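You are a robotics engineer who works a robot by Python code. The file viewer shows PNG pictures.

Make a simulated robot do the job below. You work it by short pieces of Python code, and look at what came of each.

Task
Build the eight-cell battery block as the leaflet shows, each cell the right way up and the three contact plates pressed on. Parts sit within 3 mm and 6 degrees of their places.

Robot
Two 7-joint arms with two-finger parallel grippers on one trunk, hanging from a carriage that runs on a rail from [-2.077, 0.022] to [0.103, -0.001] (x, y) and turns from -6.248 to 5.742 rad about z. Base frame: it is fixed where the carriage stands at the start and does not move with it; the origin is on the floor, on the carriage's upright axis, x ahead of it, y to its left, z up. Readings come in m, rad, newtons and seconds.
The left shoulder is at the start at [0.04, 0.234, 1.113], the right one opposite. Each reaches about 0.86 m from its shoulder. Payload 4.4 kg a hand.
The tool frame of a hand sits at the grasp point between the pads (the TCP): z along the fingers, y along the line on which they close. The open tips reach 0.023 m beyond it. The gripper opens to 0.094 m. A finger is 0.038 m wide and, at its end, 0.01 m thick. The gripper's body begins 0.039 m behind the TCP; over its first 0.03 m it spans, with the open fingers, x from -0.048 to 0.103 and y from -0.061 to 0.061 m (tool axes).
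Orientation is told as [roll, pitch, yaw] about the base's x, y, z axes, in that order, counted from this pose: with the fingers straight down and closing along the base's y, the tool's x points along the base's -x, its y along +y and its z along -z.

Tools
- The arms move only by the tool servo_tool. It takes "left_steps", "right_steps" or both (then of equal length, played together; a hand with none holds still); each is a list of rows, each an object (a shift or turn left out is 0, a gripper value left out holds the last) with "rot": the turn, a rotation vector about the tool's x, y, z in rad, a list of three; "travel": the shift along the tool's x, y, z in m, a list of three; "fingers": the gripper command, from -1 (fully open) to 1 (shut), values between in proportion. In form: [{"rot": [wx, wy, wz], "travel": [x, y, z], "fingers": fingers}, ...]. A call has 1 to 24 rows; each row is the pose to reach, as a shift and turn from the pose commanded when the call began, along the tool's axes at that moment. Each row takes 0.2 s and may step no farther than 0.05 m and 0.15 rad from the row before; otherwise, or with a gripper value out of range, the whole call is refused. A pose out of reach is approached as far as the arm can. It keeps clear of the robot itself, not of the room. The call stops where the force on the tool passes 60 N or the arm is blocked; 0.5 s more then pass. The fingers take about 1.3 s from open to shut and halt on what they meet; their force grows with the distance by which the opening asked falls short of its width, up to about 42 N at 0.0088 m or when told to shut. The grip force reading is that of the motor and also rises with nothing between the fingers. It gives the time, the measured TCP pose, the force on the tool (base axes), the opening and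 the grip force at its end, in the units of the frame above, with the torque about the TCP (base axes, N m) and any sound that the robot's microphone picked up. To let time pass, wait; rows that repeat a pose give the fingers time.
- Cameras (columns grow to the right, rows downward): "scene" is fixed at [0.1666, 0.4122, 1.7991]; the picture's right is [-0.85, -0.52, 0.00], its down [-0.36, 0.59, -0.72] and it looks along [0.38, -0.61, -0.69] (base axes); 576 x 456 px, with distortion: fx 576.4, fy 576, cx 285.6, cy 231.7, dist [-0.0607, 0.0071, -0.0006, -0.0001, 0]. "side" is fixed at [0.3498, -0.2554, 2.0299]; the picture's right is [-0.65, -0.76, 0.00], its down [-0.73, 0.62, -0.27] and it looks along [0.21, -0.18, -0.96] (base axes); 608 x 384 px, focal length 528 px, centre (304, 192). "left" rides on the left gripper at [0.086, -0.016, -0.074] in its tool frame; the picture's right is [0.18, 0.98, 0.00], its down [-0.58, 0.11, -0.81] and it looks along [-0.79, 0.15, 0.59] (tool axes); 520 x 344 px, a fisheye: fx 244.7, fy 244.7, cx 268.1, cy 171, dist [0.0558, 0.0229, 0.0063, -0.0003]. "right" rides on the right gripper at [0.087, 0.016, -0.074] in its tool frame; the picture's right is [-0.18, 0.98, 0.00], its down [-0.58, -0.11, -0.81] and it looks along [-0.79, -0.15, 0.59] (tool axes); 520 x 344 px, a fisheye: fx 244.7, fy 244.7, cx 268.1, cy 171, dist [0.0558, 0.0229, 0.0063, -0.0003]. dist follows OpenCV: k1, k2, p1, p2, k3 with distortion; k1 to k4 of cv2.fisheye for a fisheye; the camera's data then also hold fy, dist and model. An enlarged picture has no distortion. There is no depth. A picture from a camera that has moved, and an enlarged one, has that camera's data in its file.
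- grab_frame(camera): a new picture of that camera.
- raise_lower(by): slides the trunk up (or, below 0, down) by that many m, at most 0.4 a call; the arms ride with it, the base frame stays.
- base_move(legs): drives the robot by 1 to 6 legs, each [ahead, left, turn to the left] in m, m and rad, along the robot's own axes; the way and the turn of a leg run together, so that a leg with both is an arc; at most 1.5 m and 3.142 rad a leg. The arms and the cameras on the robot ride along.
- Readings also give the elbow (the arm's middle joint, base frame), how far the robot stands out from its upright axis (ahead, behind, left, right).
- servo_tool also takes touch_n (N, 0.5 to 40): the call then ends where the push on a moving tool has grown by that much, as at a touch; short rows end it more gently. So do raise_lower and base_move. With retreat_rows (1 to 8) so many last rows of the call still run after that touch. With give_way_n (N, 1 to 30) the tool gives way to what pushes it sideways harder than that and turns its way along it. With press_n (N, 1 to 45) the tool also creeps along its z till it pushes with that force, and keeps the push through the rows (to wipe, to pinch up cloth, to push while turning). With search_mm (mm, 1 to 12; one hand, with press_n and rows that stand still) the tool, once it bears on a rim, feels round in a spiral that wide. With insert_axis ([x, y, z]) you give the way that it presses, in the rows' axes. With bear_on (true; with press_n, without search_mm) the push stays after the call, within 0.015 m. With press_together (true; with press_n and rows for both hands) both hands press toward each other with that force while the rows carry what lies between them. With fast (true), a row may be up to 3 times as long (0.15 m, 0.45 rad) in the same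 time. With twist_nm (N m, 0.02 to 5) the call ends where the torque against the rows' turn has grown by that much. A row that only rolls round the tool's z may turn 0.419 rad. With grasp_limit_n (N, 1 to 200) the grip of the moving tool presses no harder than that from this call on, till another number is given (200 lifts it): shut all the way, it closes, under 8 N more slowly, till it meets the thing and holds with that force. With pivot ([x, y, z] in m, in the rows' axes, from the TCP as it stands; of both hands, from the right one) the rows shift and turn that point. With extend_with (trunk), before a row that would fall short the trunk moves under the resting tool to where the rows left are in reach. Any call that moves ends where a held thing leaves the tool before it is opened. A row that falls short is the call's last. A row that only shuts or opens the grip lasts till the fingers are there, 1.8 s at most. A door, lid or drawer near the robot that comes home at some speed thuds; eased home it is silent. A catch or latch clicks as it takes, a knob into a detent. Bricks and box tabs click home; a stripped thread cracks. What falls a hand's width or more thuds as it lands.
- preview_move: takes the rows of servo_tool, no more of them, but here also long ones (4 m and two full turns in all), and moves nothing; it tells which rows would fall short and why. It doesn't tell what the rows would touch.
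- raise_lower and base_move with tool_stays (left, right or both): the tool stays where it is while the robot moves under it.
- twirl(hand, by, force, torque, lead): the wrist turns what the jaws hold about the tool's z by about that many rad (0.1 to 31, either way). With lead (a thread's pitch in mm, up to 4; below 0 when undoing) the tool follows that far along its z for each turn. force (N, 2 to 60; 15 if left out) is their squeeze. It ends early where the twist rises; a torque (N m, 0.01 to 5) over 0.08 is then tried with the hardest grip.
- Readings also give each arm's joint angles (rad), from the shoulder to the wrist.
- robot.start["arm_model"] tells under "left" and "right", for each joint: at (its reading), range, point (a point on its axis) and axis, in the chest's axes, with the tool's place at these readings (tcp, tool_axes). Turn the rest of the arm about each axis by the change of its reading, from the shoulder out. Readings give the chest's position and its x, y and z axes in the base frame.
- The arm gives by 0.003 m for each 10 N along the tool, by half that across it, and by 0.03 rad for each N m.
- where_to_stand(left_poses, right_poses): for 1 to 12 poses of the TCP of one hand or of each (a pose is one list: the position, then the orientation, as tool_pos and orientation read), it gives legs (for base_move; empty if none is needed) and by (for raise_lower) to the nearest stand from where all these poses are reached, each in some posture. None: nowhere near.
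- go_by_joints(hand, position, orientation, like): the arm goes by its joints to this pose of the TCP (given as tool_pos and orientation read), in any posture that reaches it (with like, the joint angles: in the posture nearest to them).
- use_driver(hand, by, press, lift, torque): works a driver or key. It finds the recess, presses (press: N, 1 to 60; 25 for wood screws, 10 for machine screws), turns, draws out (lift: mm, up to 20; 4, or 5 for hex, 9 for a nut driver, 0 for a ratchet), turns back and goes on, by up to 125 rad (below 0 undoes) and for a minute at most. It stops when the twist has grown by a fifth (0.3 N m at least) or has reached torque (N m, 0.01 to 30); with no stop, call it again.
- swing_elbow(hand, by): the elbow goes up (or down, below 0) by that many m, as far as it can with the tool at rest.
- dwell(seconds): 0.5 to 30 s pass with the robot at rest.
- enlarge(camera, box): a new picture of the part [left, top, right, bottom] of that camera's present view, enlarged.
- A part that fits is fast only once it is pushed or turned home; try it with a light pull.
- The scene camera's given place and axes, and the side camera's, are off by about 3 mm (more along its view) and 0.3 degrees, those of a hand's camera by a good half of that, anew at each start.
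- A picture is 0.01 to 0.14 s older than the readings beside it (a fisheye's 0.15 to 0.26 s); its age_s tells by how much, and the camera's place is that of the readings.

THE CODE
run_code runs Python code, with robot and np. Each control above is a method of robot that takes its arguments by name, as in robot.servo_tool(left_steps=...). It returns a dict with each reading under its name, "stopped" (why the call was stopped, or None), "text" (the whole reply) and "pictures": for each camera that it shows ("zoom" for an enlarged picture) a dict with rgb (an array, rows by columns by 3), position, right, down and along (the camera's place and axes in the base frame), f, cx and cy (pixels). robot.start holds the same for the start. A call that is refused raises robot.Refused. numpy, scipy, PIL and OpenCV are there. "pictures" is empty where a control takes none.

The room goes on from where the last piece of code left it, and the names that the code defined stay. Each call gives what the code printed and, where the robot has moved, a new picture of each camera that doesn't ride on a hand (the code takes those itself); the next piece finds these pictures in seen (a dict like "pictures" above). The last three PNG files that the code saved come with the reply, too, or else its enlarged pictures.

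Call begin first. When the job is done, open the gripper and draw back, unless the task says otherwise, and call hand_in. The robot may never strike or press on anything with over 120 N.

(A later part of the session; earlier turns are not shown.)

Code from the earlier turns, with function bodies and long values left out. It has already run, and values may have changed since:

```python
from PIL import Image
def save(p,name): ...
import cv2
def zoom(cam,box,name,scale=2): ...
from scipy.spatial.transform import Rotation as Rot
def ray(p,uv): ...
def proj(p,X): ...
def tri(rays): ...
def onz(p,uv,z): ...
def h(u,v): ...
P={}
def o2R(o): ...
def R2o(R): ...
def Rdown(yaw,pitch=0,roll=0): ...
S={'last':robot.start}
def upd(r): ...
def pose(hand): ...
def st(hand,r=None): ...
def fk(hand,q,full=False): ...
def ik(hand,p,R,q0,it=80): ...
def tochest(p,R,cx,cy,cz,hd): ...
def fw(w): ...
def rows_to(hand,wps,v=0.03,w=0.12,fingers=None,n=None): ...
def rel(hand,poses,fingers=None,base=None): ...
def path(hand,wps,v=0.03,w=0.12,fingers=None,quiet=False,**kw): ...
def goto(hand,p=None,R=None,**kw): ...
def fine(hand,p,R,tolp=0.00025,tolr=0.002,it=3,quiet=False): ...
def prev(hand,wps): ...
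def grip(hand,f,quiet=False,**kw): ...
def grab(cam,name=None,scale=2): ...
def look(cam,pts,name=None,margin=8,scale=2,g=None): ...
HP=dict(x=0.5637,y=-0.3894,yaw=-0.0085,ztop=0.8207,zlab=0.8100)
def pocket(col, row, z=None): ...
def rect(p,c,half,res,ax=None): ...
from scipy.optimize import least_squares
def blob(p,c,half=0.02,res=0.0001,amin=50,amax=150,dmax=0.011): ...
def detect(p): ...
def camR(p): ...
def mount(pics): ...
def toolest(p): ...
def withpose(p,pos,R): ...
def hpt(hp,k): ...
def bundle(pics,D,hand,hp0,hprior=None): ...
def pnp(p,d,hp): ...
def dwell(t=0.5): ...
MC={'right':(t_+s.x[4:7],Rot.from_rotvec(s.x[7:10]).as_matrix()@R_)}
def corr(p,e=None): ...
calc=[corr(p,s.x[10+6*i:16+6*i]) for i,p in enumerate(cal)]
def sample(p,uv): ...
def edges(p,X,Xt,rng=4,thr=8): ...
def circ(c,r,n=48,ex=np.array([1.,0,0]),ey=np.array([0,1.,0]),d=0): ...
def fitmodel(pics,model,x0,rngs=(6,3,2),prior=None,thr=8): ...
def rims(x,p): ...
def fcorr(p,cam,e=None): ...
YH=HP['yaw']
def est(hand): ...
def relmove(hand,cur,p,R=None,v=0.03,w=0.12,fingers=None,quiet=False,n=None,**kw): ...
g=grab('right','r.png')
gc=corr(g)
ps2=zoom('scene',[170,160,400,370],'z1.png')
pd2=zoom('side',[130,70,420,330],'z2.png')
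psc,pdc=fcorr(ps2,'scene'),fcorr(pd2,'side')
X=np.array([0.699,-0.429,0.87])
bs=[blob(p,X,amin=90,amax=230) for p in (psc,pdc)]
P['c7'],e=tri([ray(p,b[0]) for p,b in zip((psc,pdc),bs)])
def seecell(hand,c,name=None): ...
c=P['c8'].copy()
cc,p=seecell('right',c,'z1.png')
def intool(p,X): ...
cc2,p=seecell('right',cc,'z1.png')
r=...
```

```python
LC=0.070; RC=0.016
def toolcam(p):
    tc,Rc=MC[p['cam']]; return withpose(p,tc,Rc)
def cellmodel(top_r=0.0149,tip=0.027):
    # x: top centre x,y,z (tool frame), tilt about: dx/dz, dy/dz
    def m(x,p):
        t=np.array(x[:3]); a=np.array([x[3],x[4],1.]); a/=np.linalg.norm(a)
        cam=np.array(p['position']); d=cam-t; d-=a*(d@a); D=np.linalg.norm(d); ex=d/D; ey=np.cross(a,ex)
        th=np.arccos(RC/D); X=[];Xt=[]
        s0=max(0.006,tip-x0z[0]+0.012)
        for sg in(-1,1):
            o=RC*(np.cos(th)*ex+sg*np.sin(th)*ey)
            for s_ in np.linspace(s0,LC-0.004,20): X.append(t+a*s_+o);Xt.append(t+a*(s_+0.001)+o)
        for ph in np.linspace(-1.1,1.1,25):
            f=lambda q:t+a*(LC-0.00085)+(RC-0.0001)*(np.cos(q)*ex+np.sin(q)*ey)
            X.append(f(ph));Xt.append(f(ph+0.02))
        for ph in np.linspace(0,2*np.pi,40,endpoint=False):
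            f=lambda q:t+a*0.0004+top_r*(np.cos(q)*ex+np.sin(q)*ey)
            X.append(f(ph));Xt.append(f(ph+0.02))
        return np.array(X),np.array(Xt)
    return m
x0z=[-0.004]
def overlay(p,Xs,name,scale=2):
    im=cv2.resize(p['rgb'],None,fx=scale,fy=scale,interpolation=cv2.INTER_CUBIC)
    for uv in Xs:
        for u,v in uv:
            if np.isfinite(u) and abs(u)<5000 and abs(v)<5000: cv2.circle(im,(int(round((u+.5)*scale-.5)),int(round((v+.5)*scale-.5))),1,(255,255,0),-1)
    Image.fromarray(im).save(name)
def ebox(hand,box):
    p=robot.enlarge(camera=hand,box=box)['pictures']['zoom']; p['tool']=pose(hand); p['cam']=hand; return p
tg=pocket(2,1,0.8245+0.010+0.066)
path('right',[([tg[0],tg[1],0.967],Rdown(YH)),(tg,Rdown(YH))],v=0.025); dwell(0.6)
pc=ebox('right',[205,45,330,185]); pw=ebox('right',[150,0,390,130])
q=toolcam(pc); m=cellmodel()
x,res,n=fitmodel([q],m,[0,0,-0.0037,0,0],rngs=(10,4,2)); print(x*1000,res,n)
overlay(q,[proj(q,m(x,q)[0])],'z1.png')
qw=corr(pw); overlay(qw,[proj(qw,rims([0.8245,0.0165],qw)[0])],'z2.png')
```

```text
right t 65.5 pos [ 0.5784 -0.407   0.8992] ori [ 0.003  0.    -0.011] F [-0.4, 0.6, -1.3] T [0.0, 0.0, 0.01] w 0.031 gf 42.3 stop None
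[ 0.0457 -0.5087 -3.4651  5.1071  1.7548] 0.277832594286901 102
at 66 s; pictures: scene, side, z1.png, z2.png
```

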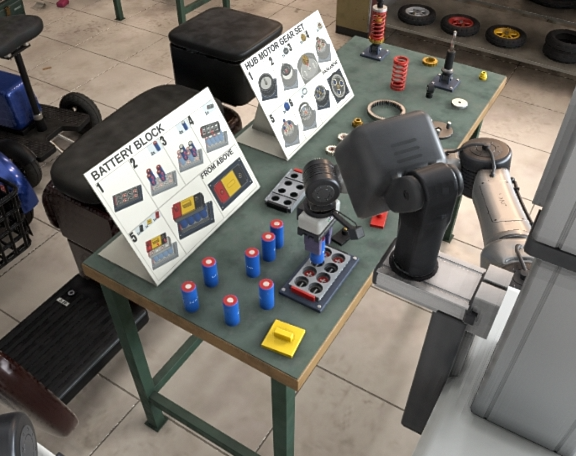

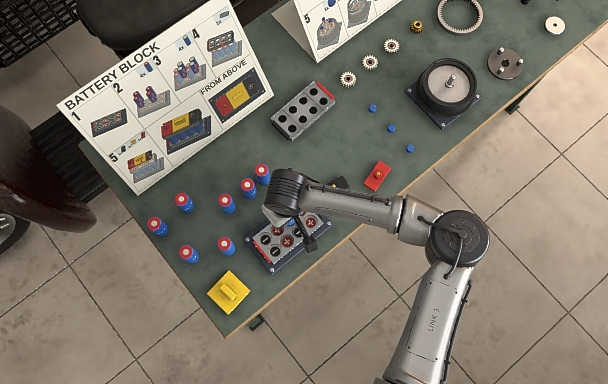

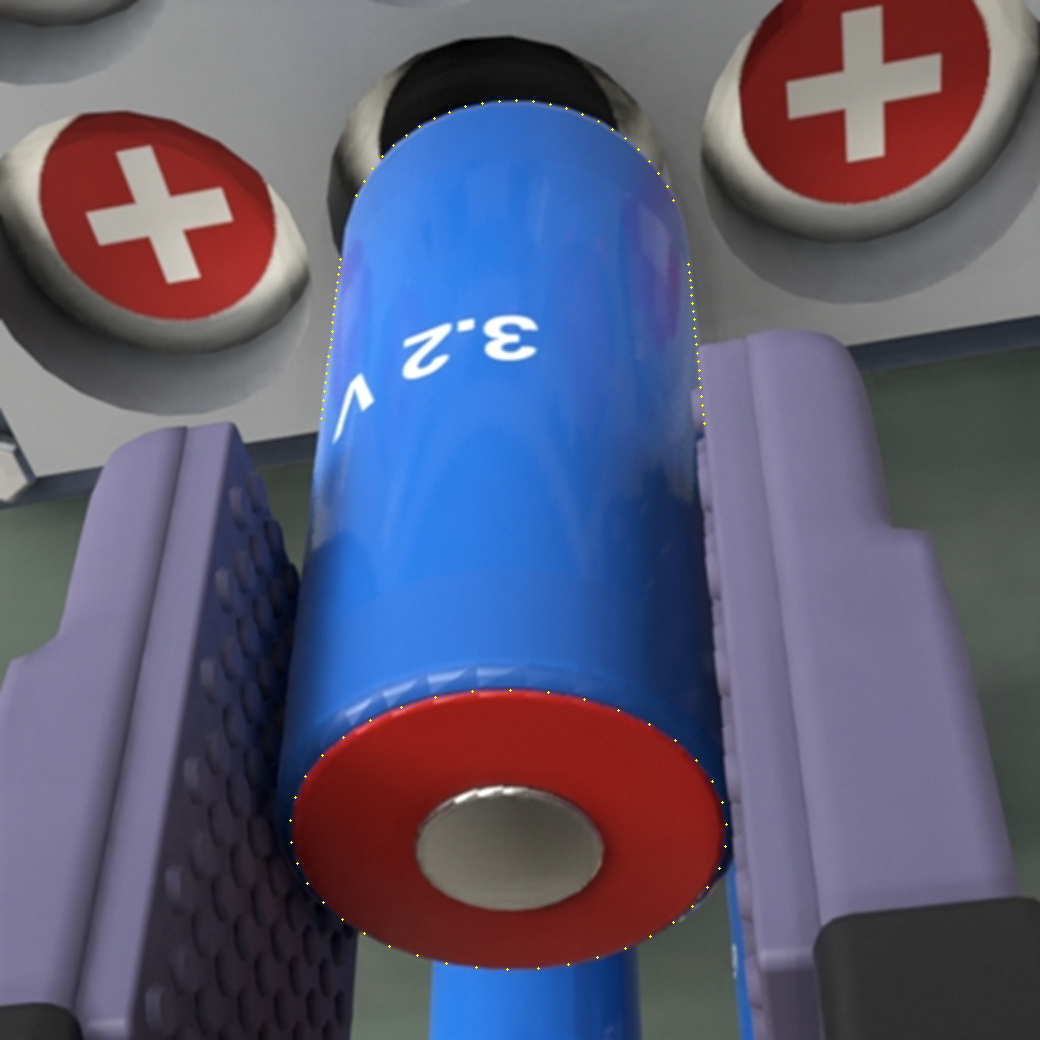

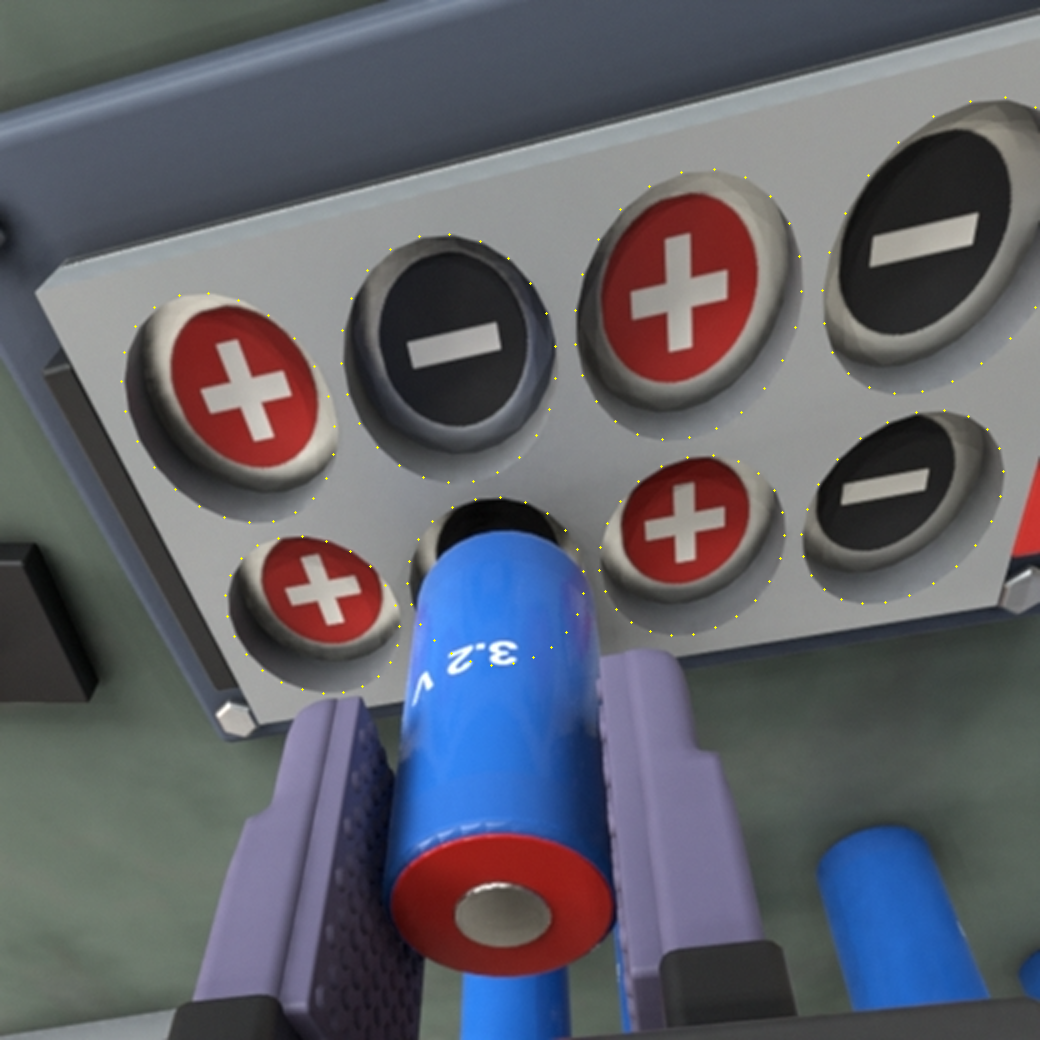

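```python
IN={}   # filled pockets
def hidden(p,X,cyls,boxes=()):
    o=np.array(p['position']); ts=np.linspace(0.02,0.995,160)
    Q=o+(X-o)[:,None,:]*ts[None,:,None]; hid=np.zeros(len(X),bool)
    for b,a,L,r in cyls:
        d=Q-b; s_=d@a; rr=np.linalg.norm(d-s_[...,None]*a,axis=2)
        hid|=((s_>0)&(s_<L)&(rr<r)).any(1)
    for (pt,Rt),lo,hi in boxes:
        d=(Q-pt)@Rt; hid|=((d>lo)&(d<hi)).all(2).any(1)
    return hid
def hloc(a,b,z):
    c,s=np.cos(HP['yaw']),np.sin(HP['yaw']); return np.array([HP['x']+c*a-s*b,HP['y']+s*a+c*b,z])
def holderpts():
    X=[];Xt=[]; zt=HP['ztop']
    for c in range(4):
        for rw in range(2):
            if (c,rw) in IN: continue
            X+=list(circ(pocket(c,rw,zt),0.01647,32));Xt+=list(circ(pocket(c,rw,zt),0.01647,32,d=0.02))
    for sg in(-1,1):
        for b in np.linspace(-0.072,0.072,40): X.append(hloc(sg*HW,b,zt));Xt.append(hloc(sg*HW,b+0.001,zt))
        for a in np.linspace(-0.036,0.036,20): X.append(hloc(a,sg*HL,zt));Xt.append(hloc(a+0.001,sg*HL,zt))
    return np.array(X),np.array(Xt)
def rectm(x,p):
    X=[];Xt=[]; zt=HP['ztop']
    for sg in(-1,1):
        for b in np.linspace(-0.072,0.072,40): X.append(hloc(sg*x[0],b,zt));Xt.append(hloc(sg*x[0],b+0.001,zt))
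        for a in np.linspace(-0.036,0.036,20): X.append(hloc(a,sg*x[1],zt));Xt.append(hloc(a+0.001,sg*x[1],zt))
    return np.array(X),np.array(Xt)
xx,res,n=fitmodel(calc,rectm,[0.039,0.075],rngs=(3,2,2)); print(xx,res,n); HW,HL=xx
def locate(p,cellx=None,name=None,extra=None,pts=None):
    """tool pose from the holder's edges"""
    q=corr(p); pt,Rt=q['tool2']; X,Xt=pts or holderpts(); w=S['last'][p['cam']+'_gripper_width']/2
    cyl=[(pocket(c,r,0.813),np.array([0,0,1.]),0.0715,0.0175) for (c,r) in IN]+list(extra or [])
    if cellx is not None:
        a=np.array([cellx[3],cellx[4],1.]); cyl.append((pt+Rt@cellx[:3],Rt@a/np.linalg.norm(a),0.072,0.018))
    bx=[((pt,Rt),np.array([-0.021,w-0.002,-0.04]),np.array([0.021,w+0.017,0.025])),((pt,Rt),np.array([-0.021,-w-0.017,-0.04]),np.array([0.021,-w+0.002,0.025])),((pt,Rt),np.array([-0.05,-0.065,-0.1]),np.array([0.035,0.065,-0.036]))]
    uv=proj(q,X); H,W=p['rgb'].shape[:2]
    ok=~hidden(q,X,cyl,bx)&(uv>6).all(1)&(uv[:,0]<W-6)&(uv[:,1]<H-6); X,Xt=X[ok],Xt[ok]
    e=np.zeros(6)
    for rng in (7,3,2):
        U,N,g=edges(corr(p,e),X,Xt,rng,6)
        tc,Rc=MC[p['cam']]
        def f(y):
            R2=Rot.from_rotvec(y[3:]).as_matrix()@Rt
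            return np.r_[((proj(withpose(p,pt+y[:3]+R2@tc,R2@Rc),X)-U)*N).sum(1)[g],y[:3]/0.0007*0.5,y[3:]/0.002*0.5]
        s=least_squares(f,e,x_scale=1e-3,loss='cauchy',f_scale=0.4); e=s.x
    q=corr(p,e)
    if name: overlay(q,[proj(q,X[g])],name)
    q['fit']=(np.round(e*1000,2),round(float(np.median(np.abs(s.fun))),2),int(g.sum()))
    return q
def cellworld(q,x):
    pt,Rt=q['tool2']; a=np.array([x[3],x[4],1.]); a/=np.linalg.norm(a)
    return pt+Rt@(x[:3]+a*LC),Rt@a
def align(hand,x,key,gap,its=3,tol=0.00015,box=[150,0,390,130],name='z2.png'):
    tg=pocket(*key,HP['ztop']+gap)
    for i in range(its+1):
        q=locate(ebox(hand,box),x,name); b,a=cellworld(q,x); pt,Rt=q['tool2']
        print('err mm',(b-tg)*1000,'tilt mrad',a[:2]*1000,q['fit'])
        if i==its or (np.linalg.norm((b-tg)[:2])<tol and abs(b[2]-tg[2])<0.0008 and np.linalg.norm(a[:2])<0.006): break
        dR=Rot.from_rotvec(np.cross(a,[0,0,-1.])).as_matrix() if np.linalg.norm(a[:2])>0.004 else np.eye(3)
        r=relmove(hand,(pt,Rt),tg+dR@(pt-b),dR@Rt,v=0.01,quiet=True)
        if r['stopped']: print(r['stopped']); break
        dwell(0.6)
    return q,b
cx=x.copy()
q,b=align('right',cx,(2,1),0.003)
```

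```text
[0.0391 0.0751] 0.125408159191727 1007
err mm [0.2322 1.5279 6.3541] tilt mrad [-4.5984  3.6843] (array([-0.47, -0.19,  0.52, -1.04, -0.91, -0.06]), 0.16, 255)
err mm [-0.3287  0.1216 -0.0026] tilt mrad [ 0.4485 -3.9127] (array([-0.36, -0.08,  0.44, -0.34, -2.56, -1.06]), 0.14, 233)
err mm [ 0.1092 -0.6014 -0.5175] tilt mrad [ 0.4209 -3.7636] (array([-0.65,  0.01, -0.36,  0.01, -2.8 , -0.82]), 0.14, 233)
err mm [0.8749 0.0437 0.0015] tilt mrad [ 0.522  -3.7492] (array([-0.11, -0.65, -0.72, -0.55, -2.3 , -0.58]), 0.14, 242)
at 69 s; pictures: scene, side, z2.png
```

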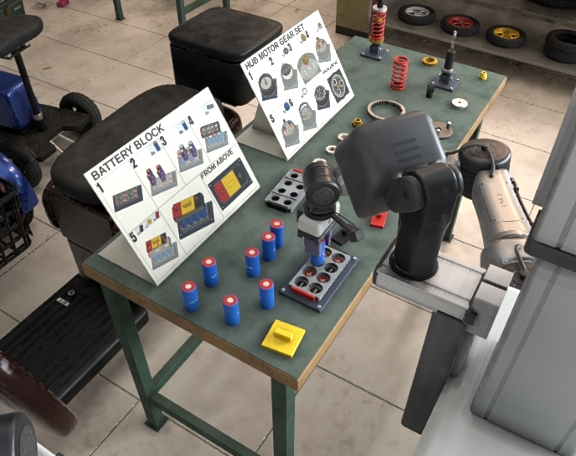

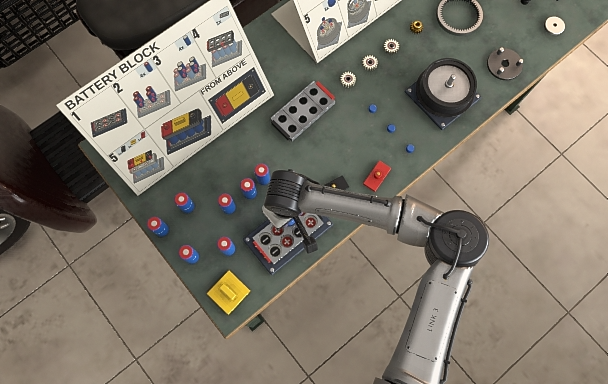

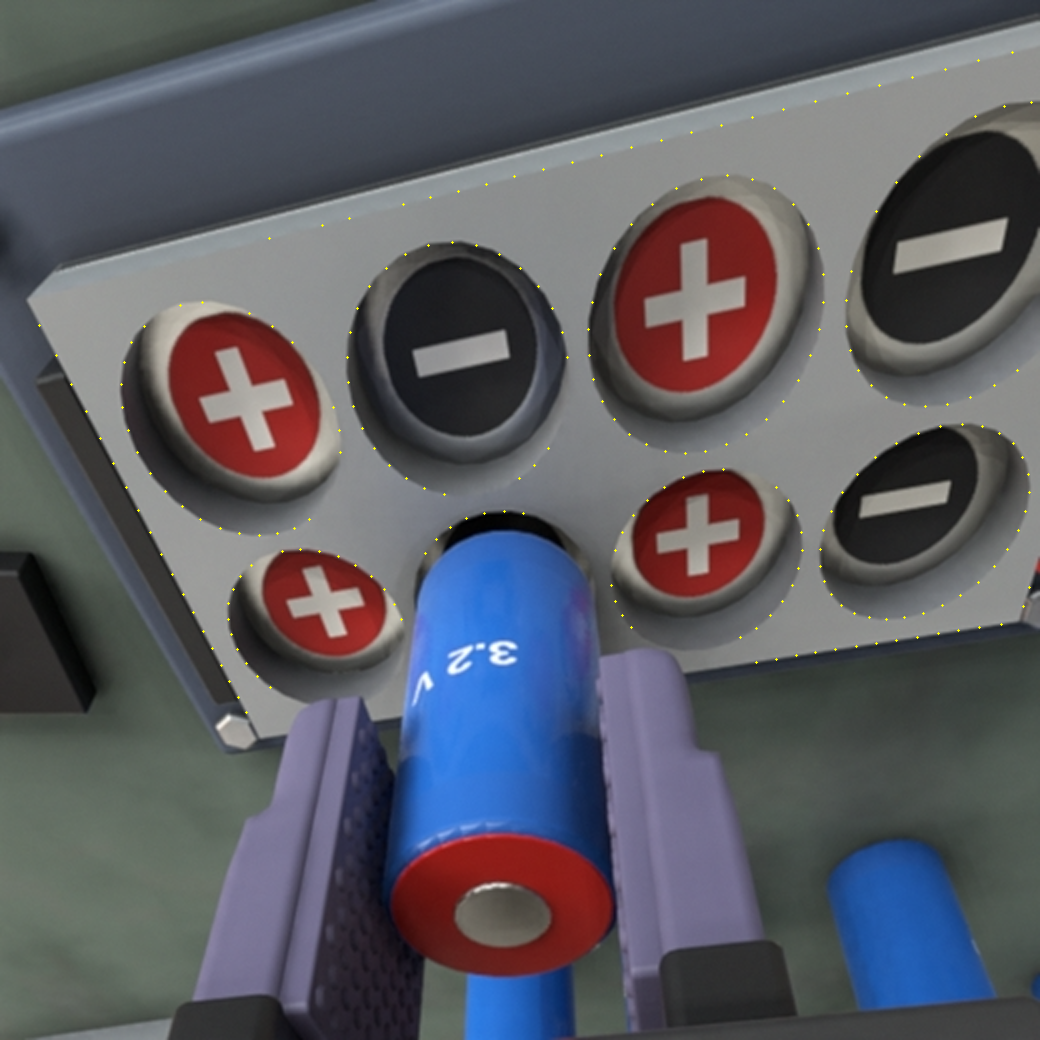

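```python
tg=pocket(2,1,HP['ztop']); pt,Rt=q['tool2']; d=tg-b
rows=[(pt+[d[0],d[1],-0.001],Rt)]+[(pt+[d[0],d[1],-0.001-0.0015*i],Rt) for i in range(1,12)]
r=upd(robot.servo_tool(right_steps=rel('right',rows,base=(pt,Rt)),touch_n=6)); print(r['text'].split('\n')[0]); st('right')
r=dwell(0.6); st('right'); print(r.get('right_mean force'))
q=locate(ebox('right',[150,0,390,130]),cx,'z2.png'); b,a=cellworld(q,cx); print((b-tg)*1000,a,q['fit'])
```

```text
t: 72.5
right t 72.5 pos [ 0.577  -0.4083  0.8803] ori [-0.006 -0.002 -0.011] F [0.2, 0.2, -0.2] T [0.04, 0.04, 0.0] w 0.031 gf 42.2 stop stopped in row 12 (right hand): the force on the tool changed by as much as was asked; the commanded pose now lies on the row's line, as far along as the tool got
right t 73.1 pos [ 0.577  -0.4083  0.8803] ori [-0.006 -0.002 -0.011] F [0.4, 1.2, 0.0] T [0.02, 0.04, -0.01] w 0.031 gf 42.2 stop None
[-0.19, 0.05, 0.34]
[ -0.6425   0.0906 -10.9802] [ 0.0004 -0.0033 -1.    ] (array([-0.45,  0.12, -0.02,  0.11, -2.87, -0.58]), 0.14, 216)
at 73 s; pictures: scene, side, z2.png
```

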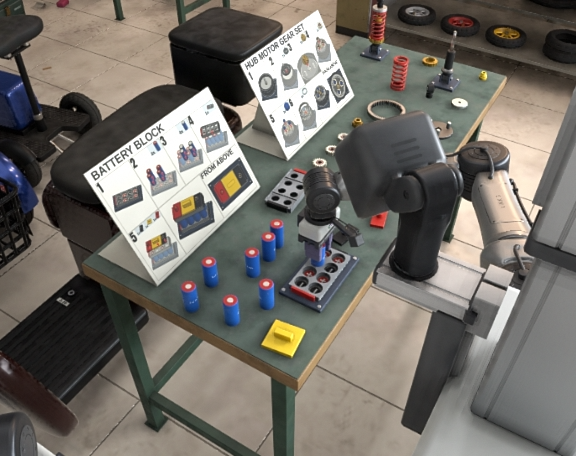

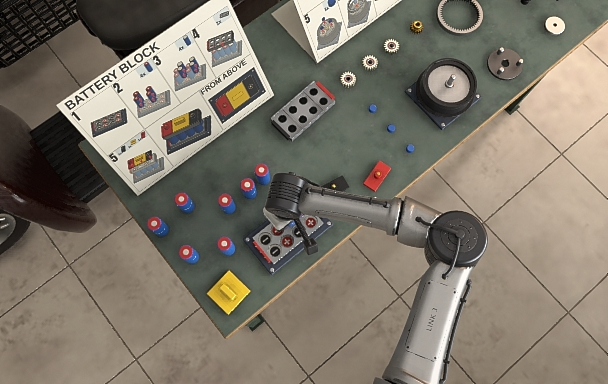

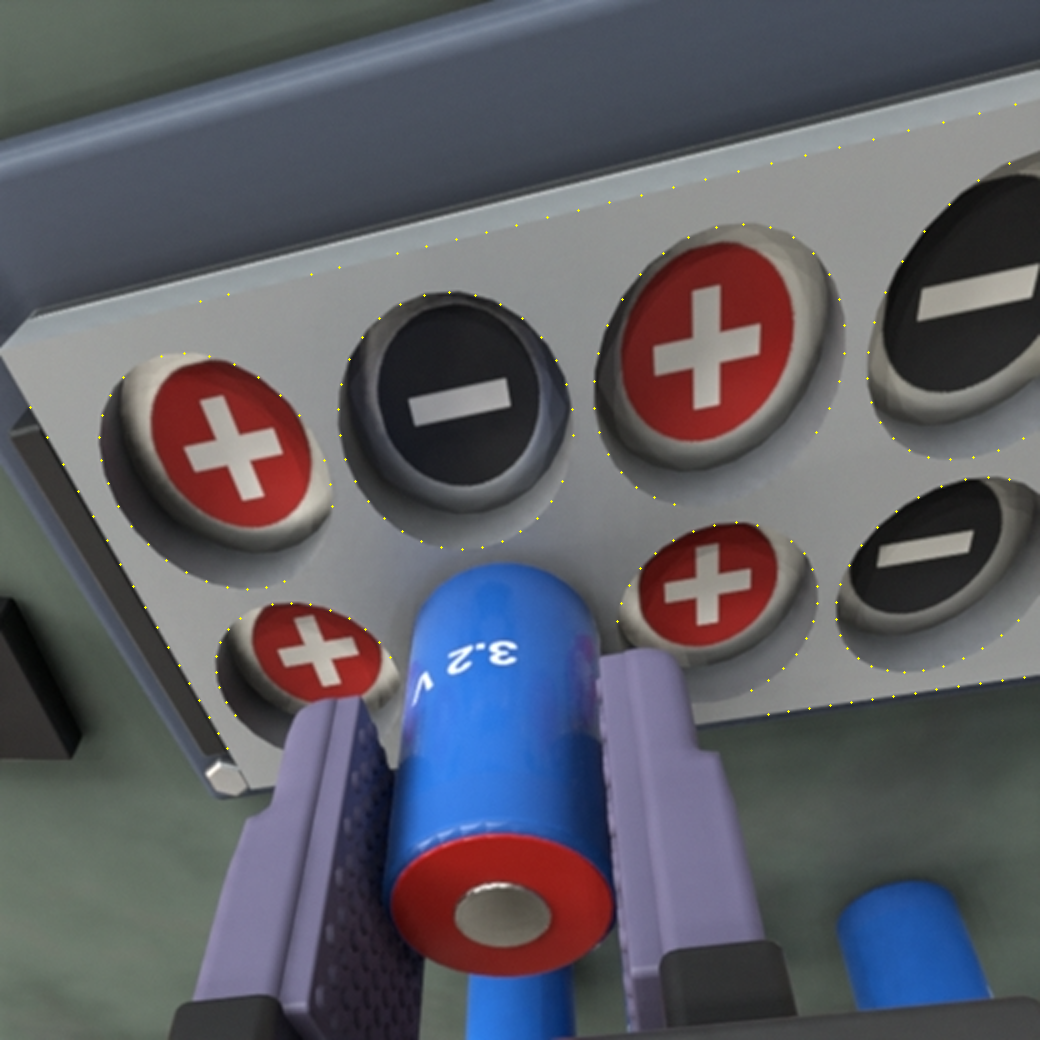

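```python
def extra(r):
    base=('t:','left_','right_','trunk','robot x','stands out','chest','left joints','right joints')
    o=[l for l in r['text'].split('\n') if not l.startswith(base)]
    if o: print('>>',' | '.join(o))
r=upd(robot.servo_tool(right_steps=[{},{},{},{}],press_n=15)); st('right'); extra(r)
dwell(0.5); st('right')
q=locate(ebox('right',[150,0,390,130]),cx); b,a=cellworld(q,cx); print((b-tg)*1000,a,q['fit'])
r=grip('right',fw(0.046)); extra(r)
r=goto('right',pose('right')[0]+[0,0,0.06],v=0.015); extra(r)
IN[(2,1)]='red up'
dwell(0.5); q=locate(ebox('right',[150,0,390,130]),None,'z2.png'); print(q['fit'])
```

```text
right t 74.0 pos [ 0.5772 -0.4085  0.8802] ori [-0.002 -0.001 -0.012] F [-4.0, 1.3, 14.7] T [0.1, 0.26, -0.04] w 0.031 gf 42.4 stop None
right t 74.6 pos [ 0.5773 -0.4085  0.8802] ori [-0.002 -0.001 -0.012] F [-3.9, 0.6, 13.6] T [0.12, 0.21, -0.01] w 0.031 gf 41.8 stop None
[ -0.5028   0.0633 -11.0639] [-0.0025 -0.0004 -1.    ] (array([-0.15, -0.8 , -0.19, -1.03, -1.69, -0.44]), 0.14, 221)
right t 75.7 pos [ 0.577  -0.408   0.8803] ori [-0.004 -0.003 -0.012] F [0.1, -0.8, 0.2] T [0.02, -0.01, -0.01] w 0.0461 gf 0.1 stop None
right t 77.0 pos [ 0.575  -0.4096  0.9335] ori [-0.004 -0.003 -0.012] F [0.4, -0.9, 0.3] T [0.03, -0.03, -0.01] w 0.0461 gf 0.1 stop None
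(array([ 0.04, -0.31,  0.28, -1.2 , -1.24,  0.11]), 0.12, 284)
at 77 s; pictures: scene, side, z2.png
```

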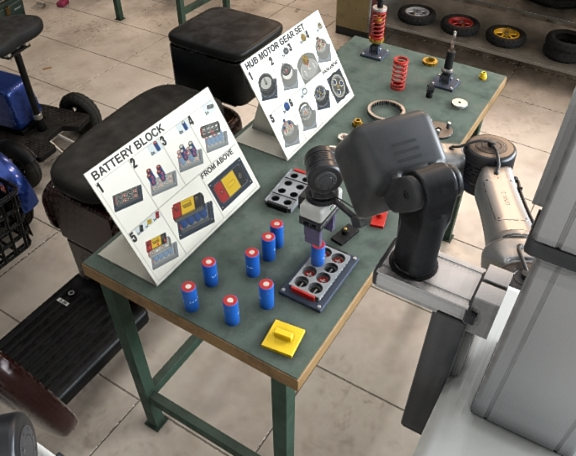

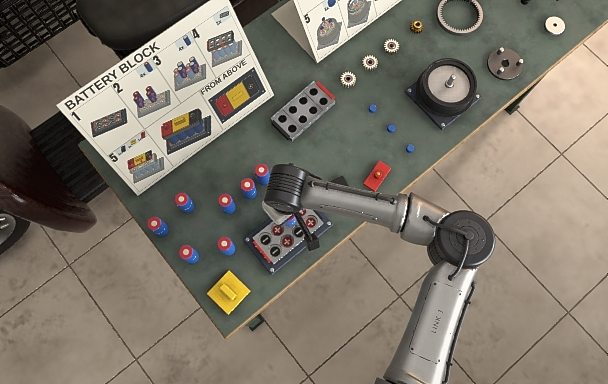

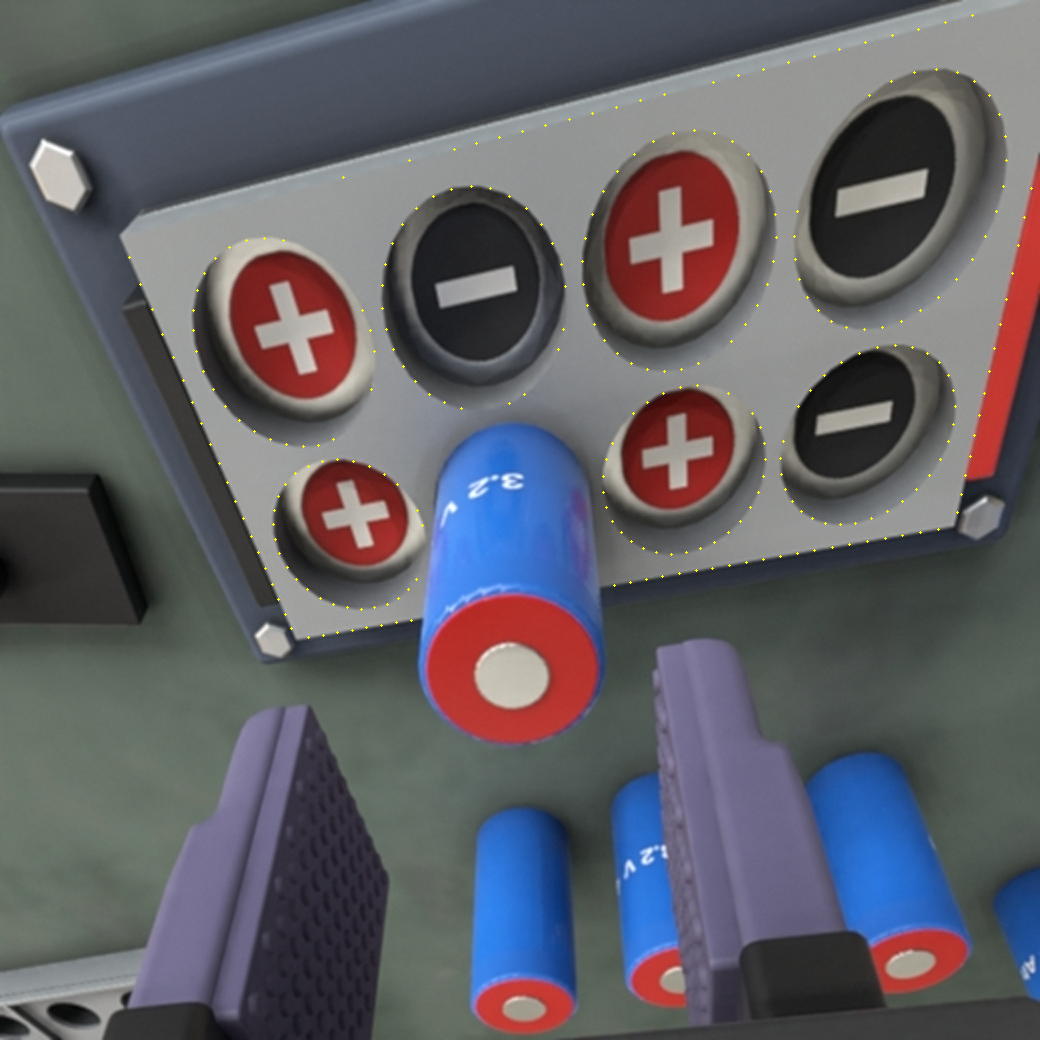

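```python
def pick(hand,c,yaw,z=0.866,w=0.052,safe=0.96,lift=0.975):
    c=np.array([c[0],c[1],0.870]); R=Rdown(yaw)
    p0,_=pose(hand); wps=[]
    if p0[2]<safe-0.02: wps.append(([p0[0],p0[1],safe],None))
    wps+=[([c[0],c[1],safe],R),([c[0],c[1],0.910],R)]
    r=path(hand,wps,fingers=fw(w),quiet=True); extra(r)
    if r['stopped']: return False
    cc,p=seecell(hand,c,'z1.png')
    if cc is None or np.linalg.norm(cc-c)>0.005: print('cell not where expected',cc); return False
    r=relmove(hand,p['tool2'],[cc[0],cc[1],z],R,v=0.01,touch_n=6,quiet=True)
    if r['stopped']: print(r['stopped']); return False
    for i in range(3):
        cc2,p=seecell(hand,cc,'z1.png')
        if cc2 is None: print('cell lost'); return False
        e=intool(p,cc2); print('in tool',e*1000,R2o(p['tool2'][1]))
        if np.linalg.norm(e[:2])<0.0012 or i==2: break
        relmove(hand,p['tool2'],[cc2[0],cc2[1],z],R,quiet=True)
    r=grip(hand,1); extra(r)
    if abs(r[hand+'_gripper_width']-0.031)>0.002: return False
    r=relmove(hand,pose(hand),pose(hand)[0]+[0,0,lift-z],v=0.02); extra(r)
    return not r['stopped']
def incell(hand,x0=[0,0,-0.004,0,0],name='z1.png',top_r=0.0149):
    q=toolcam(ebox(hand,[205,45,330,185])); x0z[0]=x0[2]; m=cellmodel(top_r)
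    x,res,n=fitmodel([q],m,x0,rngs=(12,5,2)); print('cell in tool',x*1000,round(res,2),n)
    overlay(q,[proj(q,m(x,q)[0])],name); return x
def carry(hand,key,yaw,zc=0.975,zb=0.066):
    tg=pocket(*key,HP['ztop']+0.067+zb); R=Rdown(yaw)
    r=path(hand,[([tg[0],tg[1],max(zc,tg[2])],R),(tg,R)],v=0.025,quiet=True); extra(r); dwell(0.6)
    return not r['stopped']
ok=pick('right',P['c4'],YH)
if ok and carry('right',(0,1),YH):
    cx=incell('right')
    q,b=align('right',cx,(0,1),0.004,its=2,tol=0.0005)
```

```text
in tool [-0.1238 -1.2999 -4.7146] [ 0.0044  0.002  -0.0118]
in tool [-0.6321 -0.1309 -3.4766] [ 0.0028  0.0015 -0.013 ]
right t 85.0 pos [ 0.698  -0.3229  0.8669] ori [ 0.003  0.002 -0.013] F [-1.0, 0.1, 0.6] T [0.05, 0.02, -0.01] w 0.0314 gf 41.5 stop None
right t 86.7 pos [ 0.6978 -0.3209  0.975 ] ori [ 0.003  0.002 -0.013] F [0.3, 0.1, -1.9] T [-0.01, 0.0, -0.02] w 0.0314 gf 41.8 stop None
cell in tool [-0.5197 -0.413  -2.9588  1.3434 -0.1325] 0.46 102
err mm [ 0.3846  0.6435 61.8385] tilt mrad [ 5.1479 -4.7164] (array([-1.19, -0.25, -0.26,  0.94, -0.09,  0.27]), 0.15, 205)
err mm [-0.7185 -1.7043  0.2361] tilt mrad [0.9291 1.8781] (array([-0.85,  0.94, -0.05,  0.25, -0.49, -1.33]), 0.14, 131)
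err mm [ 0.3653  0.336  -0.1888] tilt mrad [0.8644 1.7738] (array([-0.5 , -0.32, -0.41, -0.19, -0.62, -1.23]), 0.15, 130)
at 92 s; pictures: scene, side, z1.png, z2.png
```

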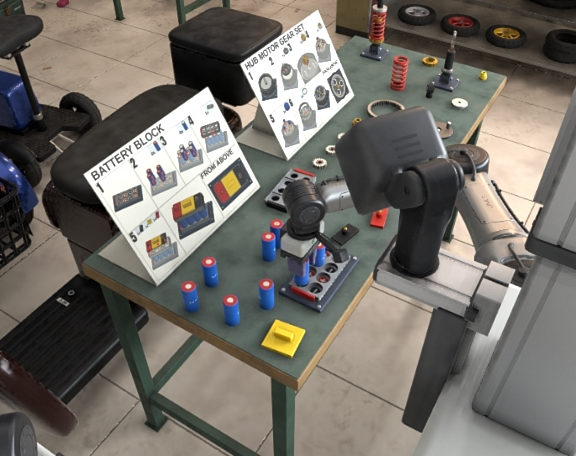

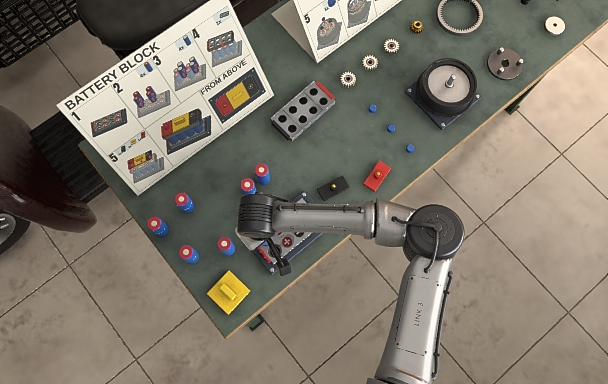

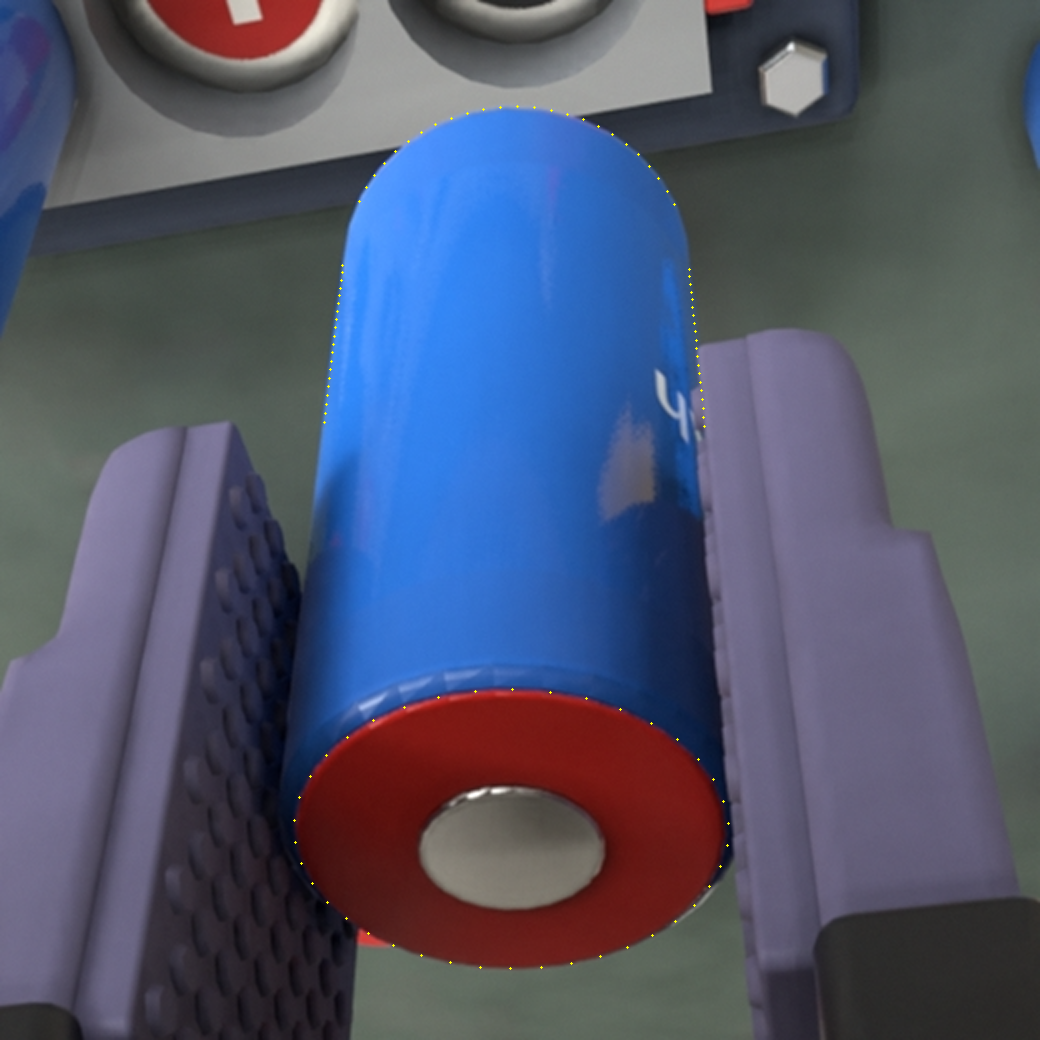

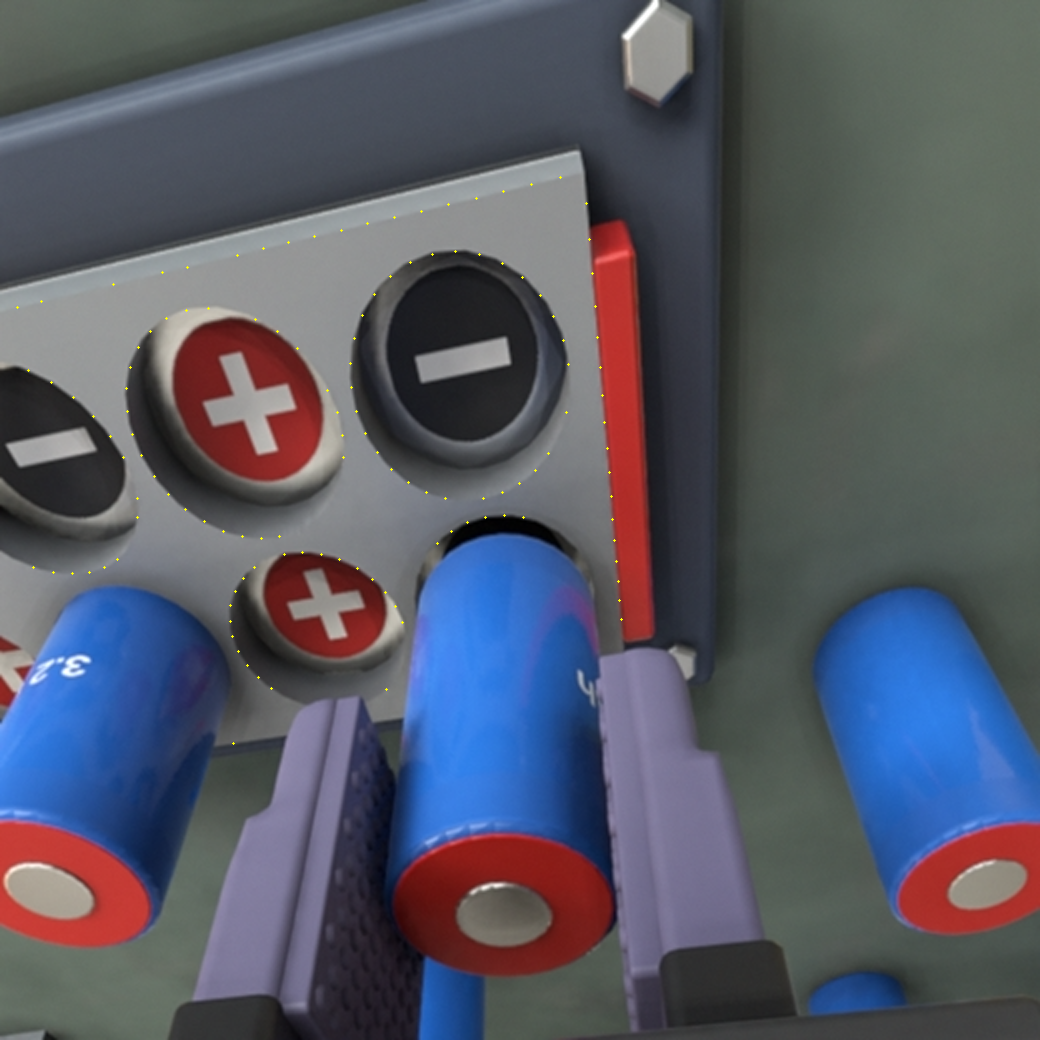

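```python
def lower(hand,q,b,cx,key,depth=0.014,touch=6,step=0.0015,box=[150,0,390,130]):
    tg=pocket(*key,HP['ztop']); pt,Rt=q['tool2']; d=tg-b; tot=-d[2]+depth; n=int(np.ceil(tot/step))
    rows=[(pt+[d[0],d[1],-tot*i/n],Rt) for i in range(1,n+1)]
    r=upd(robot.servo_tool(**{hand+'_steps':rel(hand,rows,base=(pt,Rt))},touch_n=touch)); st(hand); extra(r)
    r=dwell(0.6); print('meanF',r[hand+'_ft_force'],r.get(hand+'_mean force'))
    q=locate(ebox(hand,box),cx,'z2.png'); b,a=cellworld(q,cx); print('bottom rel rim',(b-tg)*1000,a[:2]*1000,q['fit'])
    return q,b,(b-tg)[2]
def release(hand,key,what,w=0.046,up=0.06):
    r=grip(hand,fw(w),quiet=True); extra(r)
    r=relmove(hand,pose(hand),pose(hand)[0]+[0,0,up],v=0.012,quiet=True); extra(r); IN[key]=what
q,b,dz=lower('right',q,b,cx,(0,1))
if dz<-0.010:
    release('right',(0,1),'red up')
    prev('right',[([0.7007,-0.4297,0.96],Rdown(1.45)),([0.7007,-0.4297,0.866],Rdown(1.45))])
    ok=pick('right',P['c7'],1.69)
    if ok and carry('right',(2,0),YH):
        cx=incell('right')
```

```text
right t 95.5 pos [ 0.5765 -0.3368  0.8816] ori [ 0.001 -0.001 -0.001] F [-0.9, 0.3, 0.4] T [-0.04, 0.05, -0.05] w 0.0314 gf 41.6 stop stopped in row 12 (right hand): the force on the tool changed by as much as was asked; the commanded pose now lies on the row's line, as far along as the tool got
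>> stopped in row 12 (right hand): the force on the tool changed by as much as was asked; the commanded pose now lies on the row's line, as far along as the tool got
meanF [-0.4, 0.6, 0.5] [-0.11, -0.11, -0.08]
bottom rel rim [  0.258    0.3435 -10.7538] [0.5496 1.8109] (array([ 0.37, -0.02, -0.12,  0.15, -0.61, -1.51]), 0.13, 115)
every row is in reach
in tool [-0.1677  0.4623 -4.4906] [-0.0013  0.0026  1.6935]
right t 106.4 pos [ 0.7029 -0.4296  0.8662] ori [0.    0.001 1.695] F [-0.2, 0.2, -0.3] T [0.02, -0.02, -0.02] w 0.0311 gf 41.7 stop None
right t 108.1 pos [ 0.7007 -0.43    0.9743] ori [0.    0.001 1.695] F [-0.1, -0.5, -0.4] T [-0.03, 0.02, 0.04] w 0.0311 gf 41.8 stop None
cell in tool [-0.3824 -0.4627 -3.8792  0.6471 -0.3718] 0.32 90
at 112 s; pictures: scene, side, z2.png, z1.png
```

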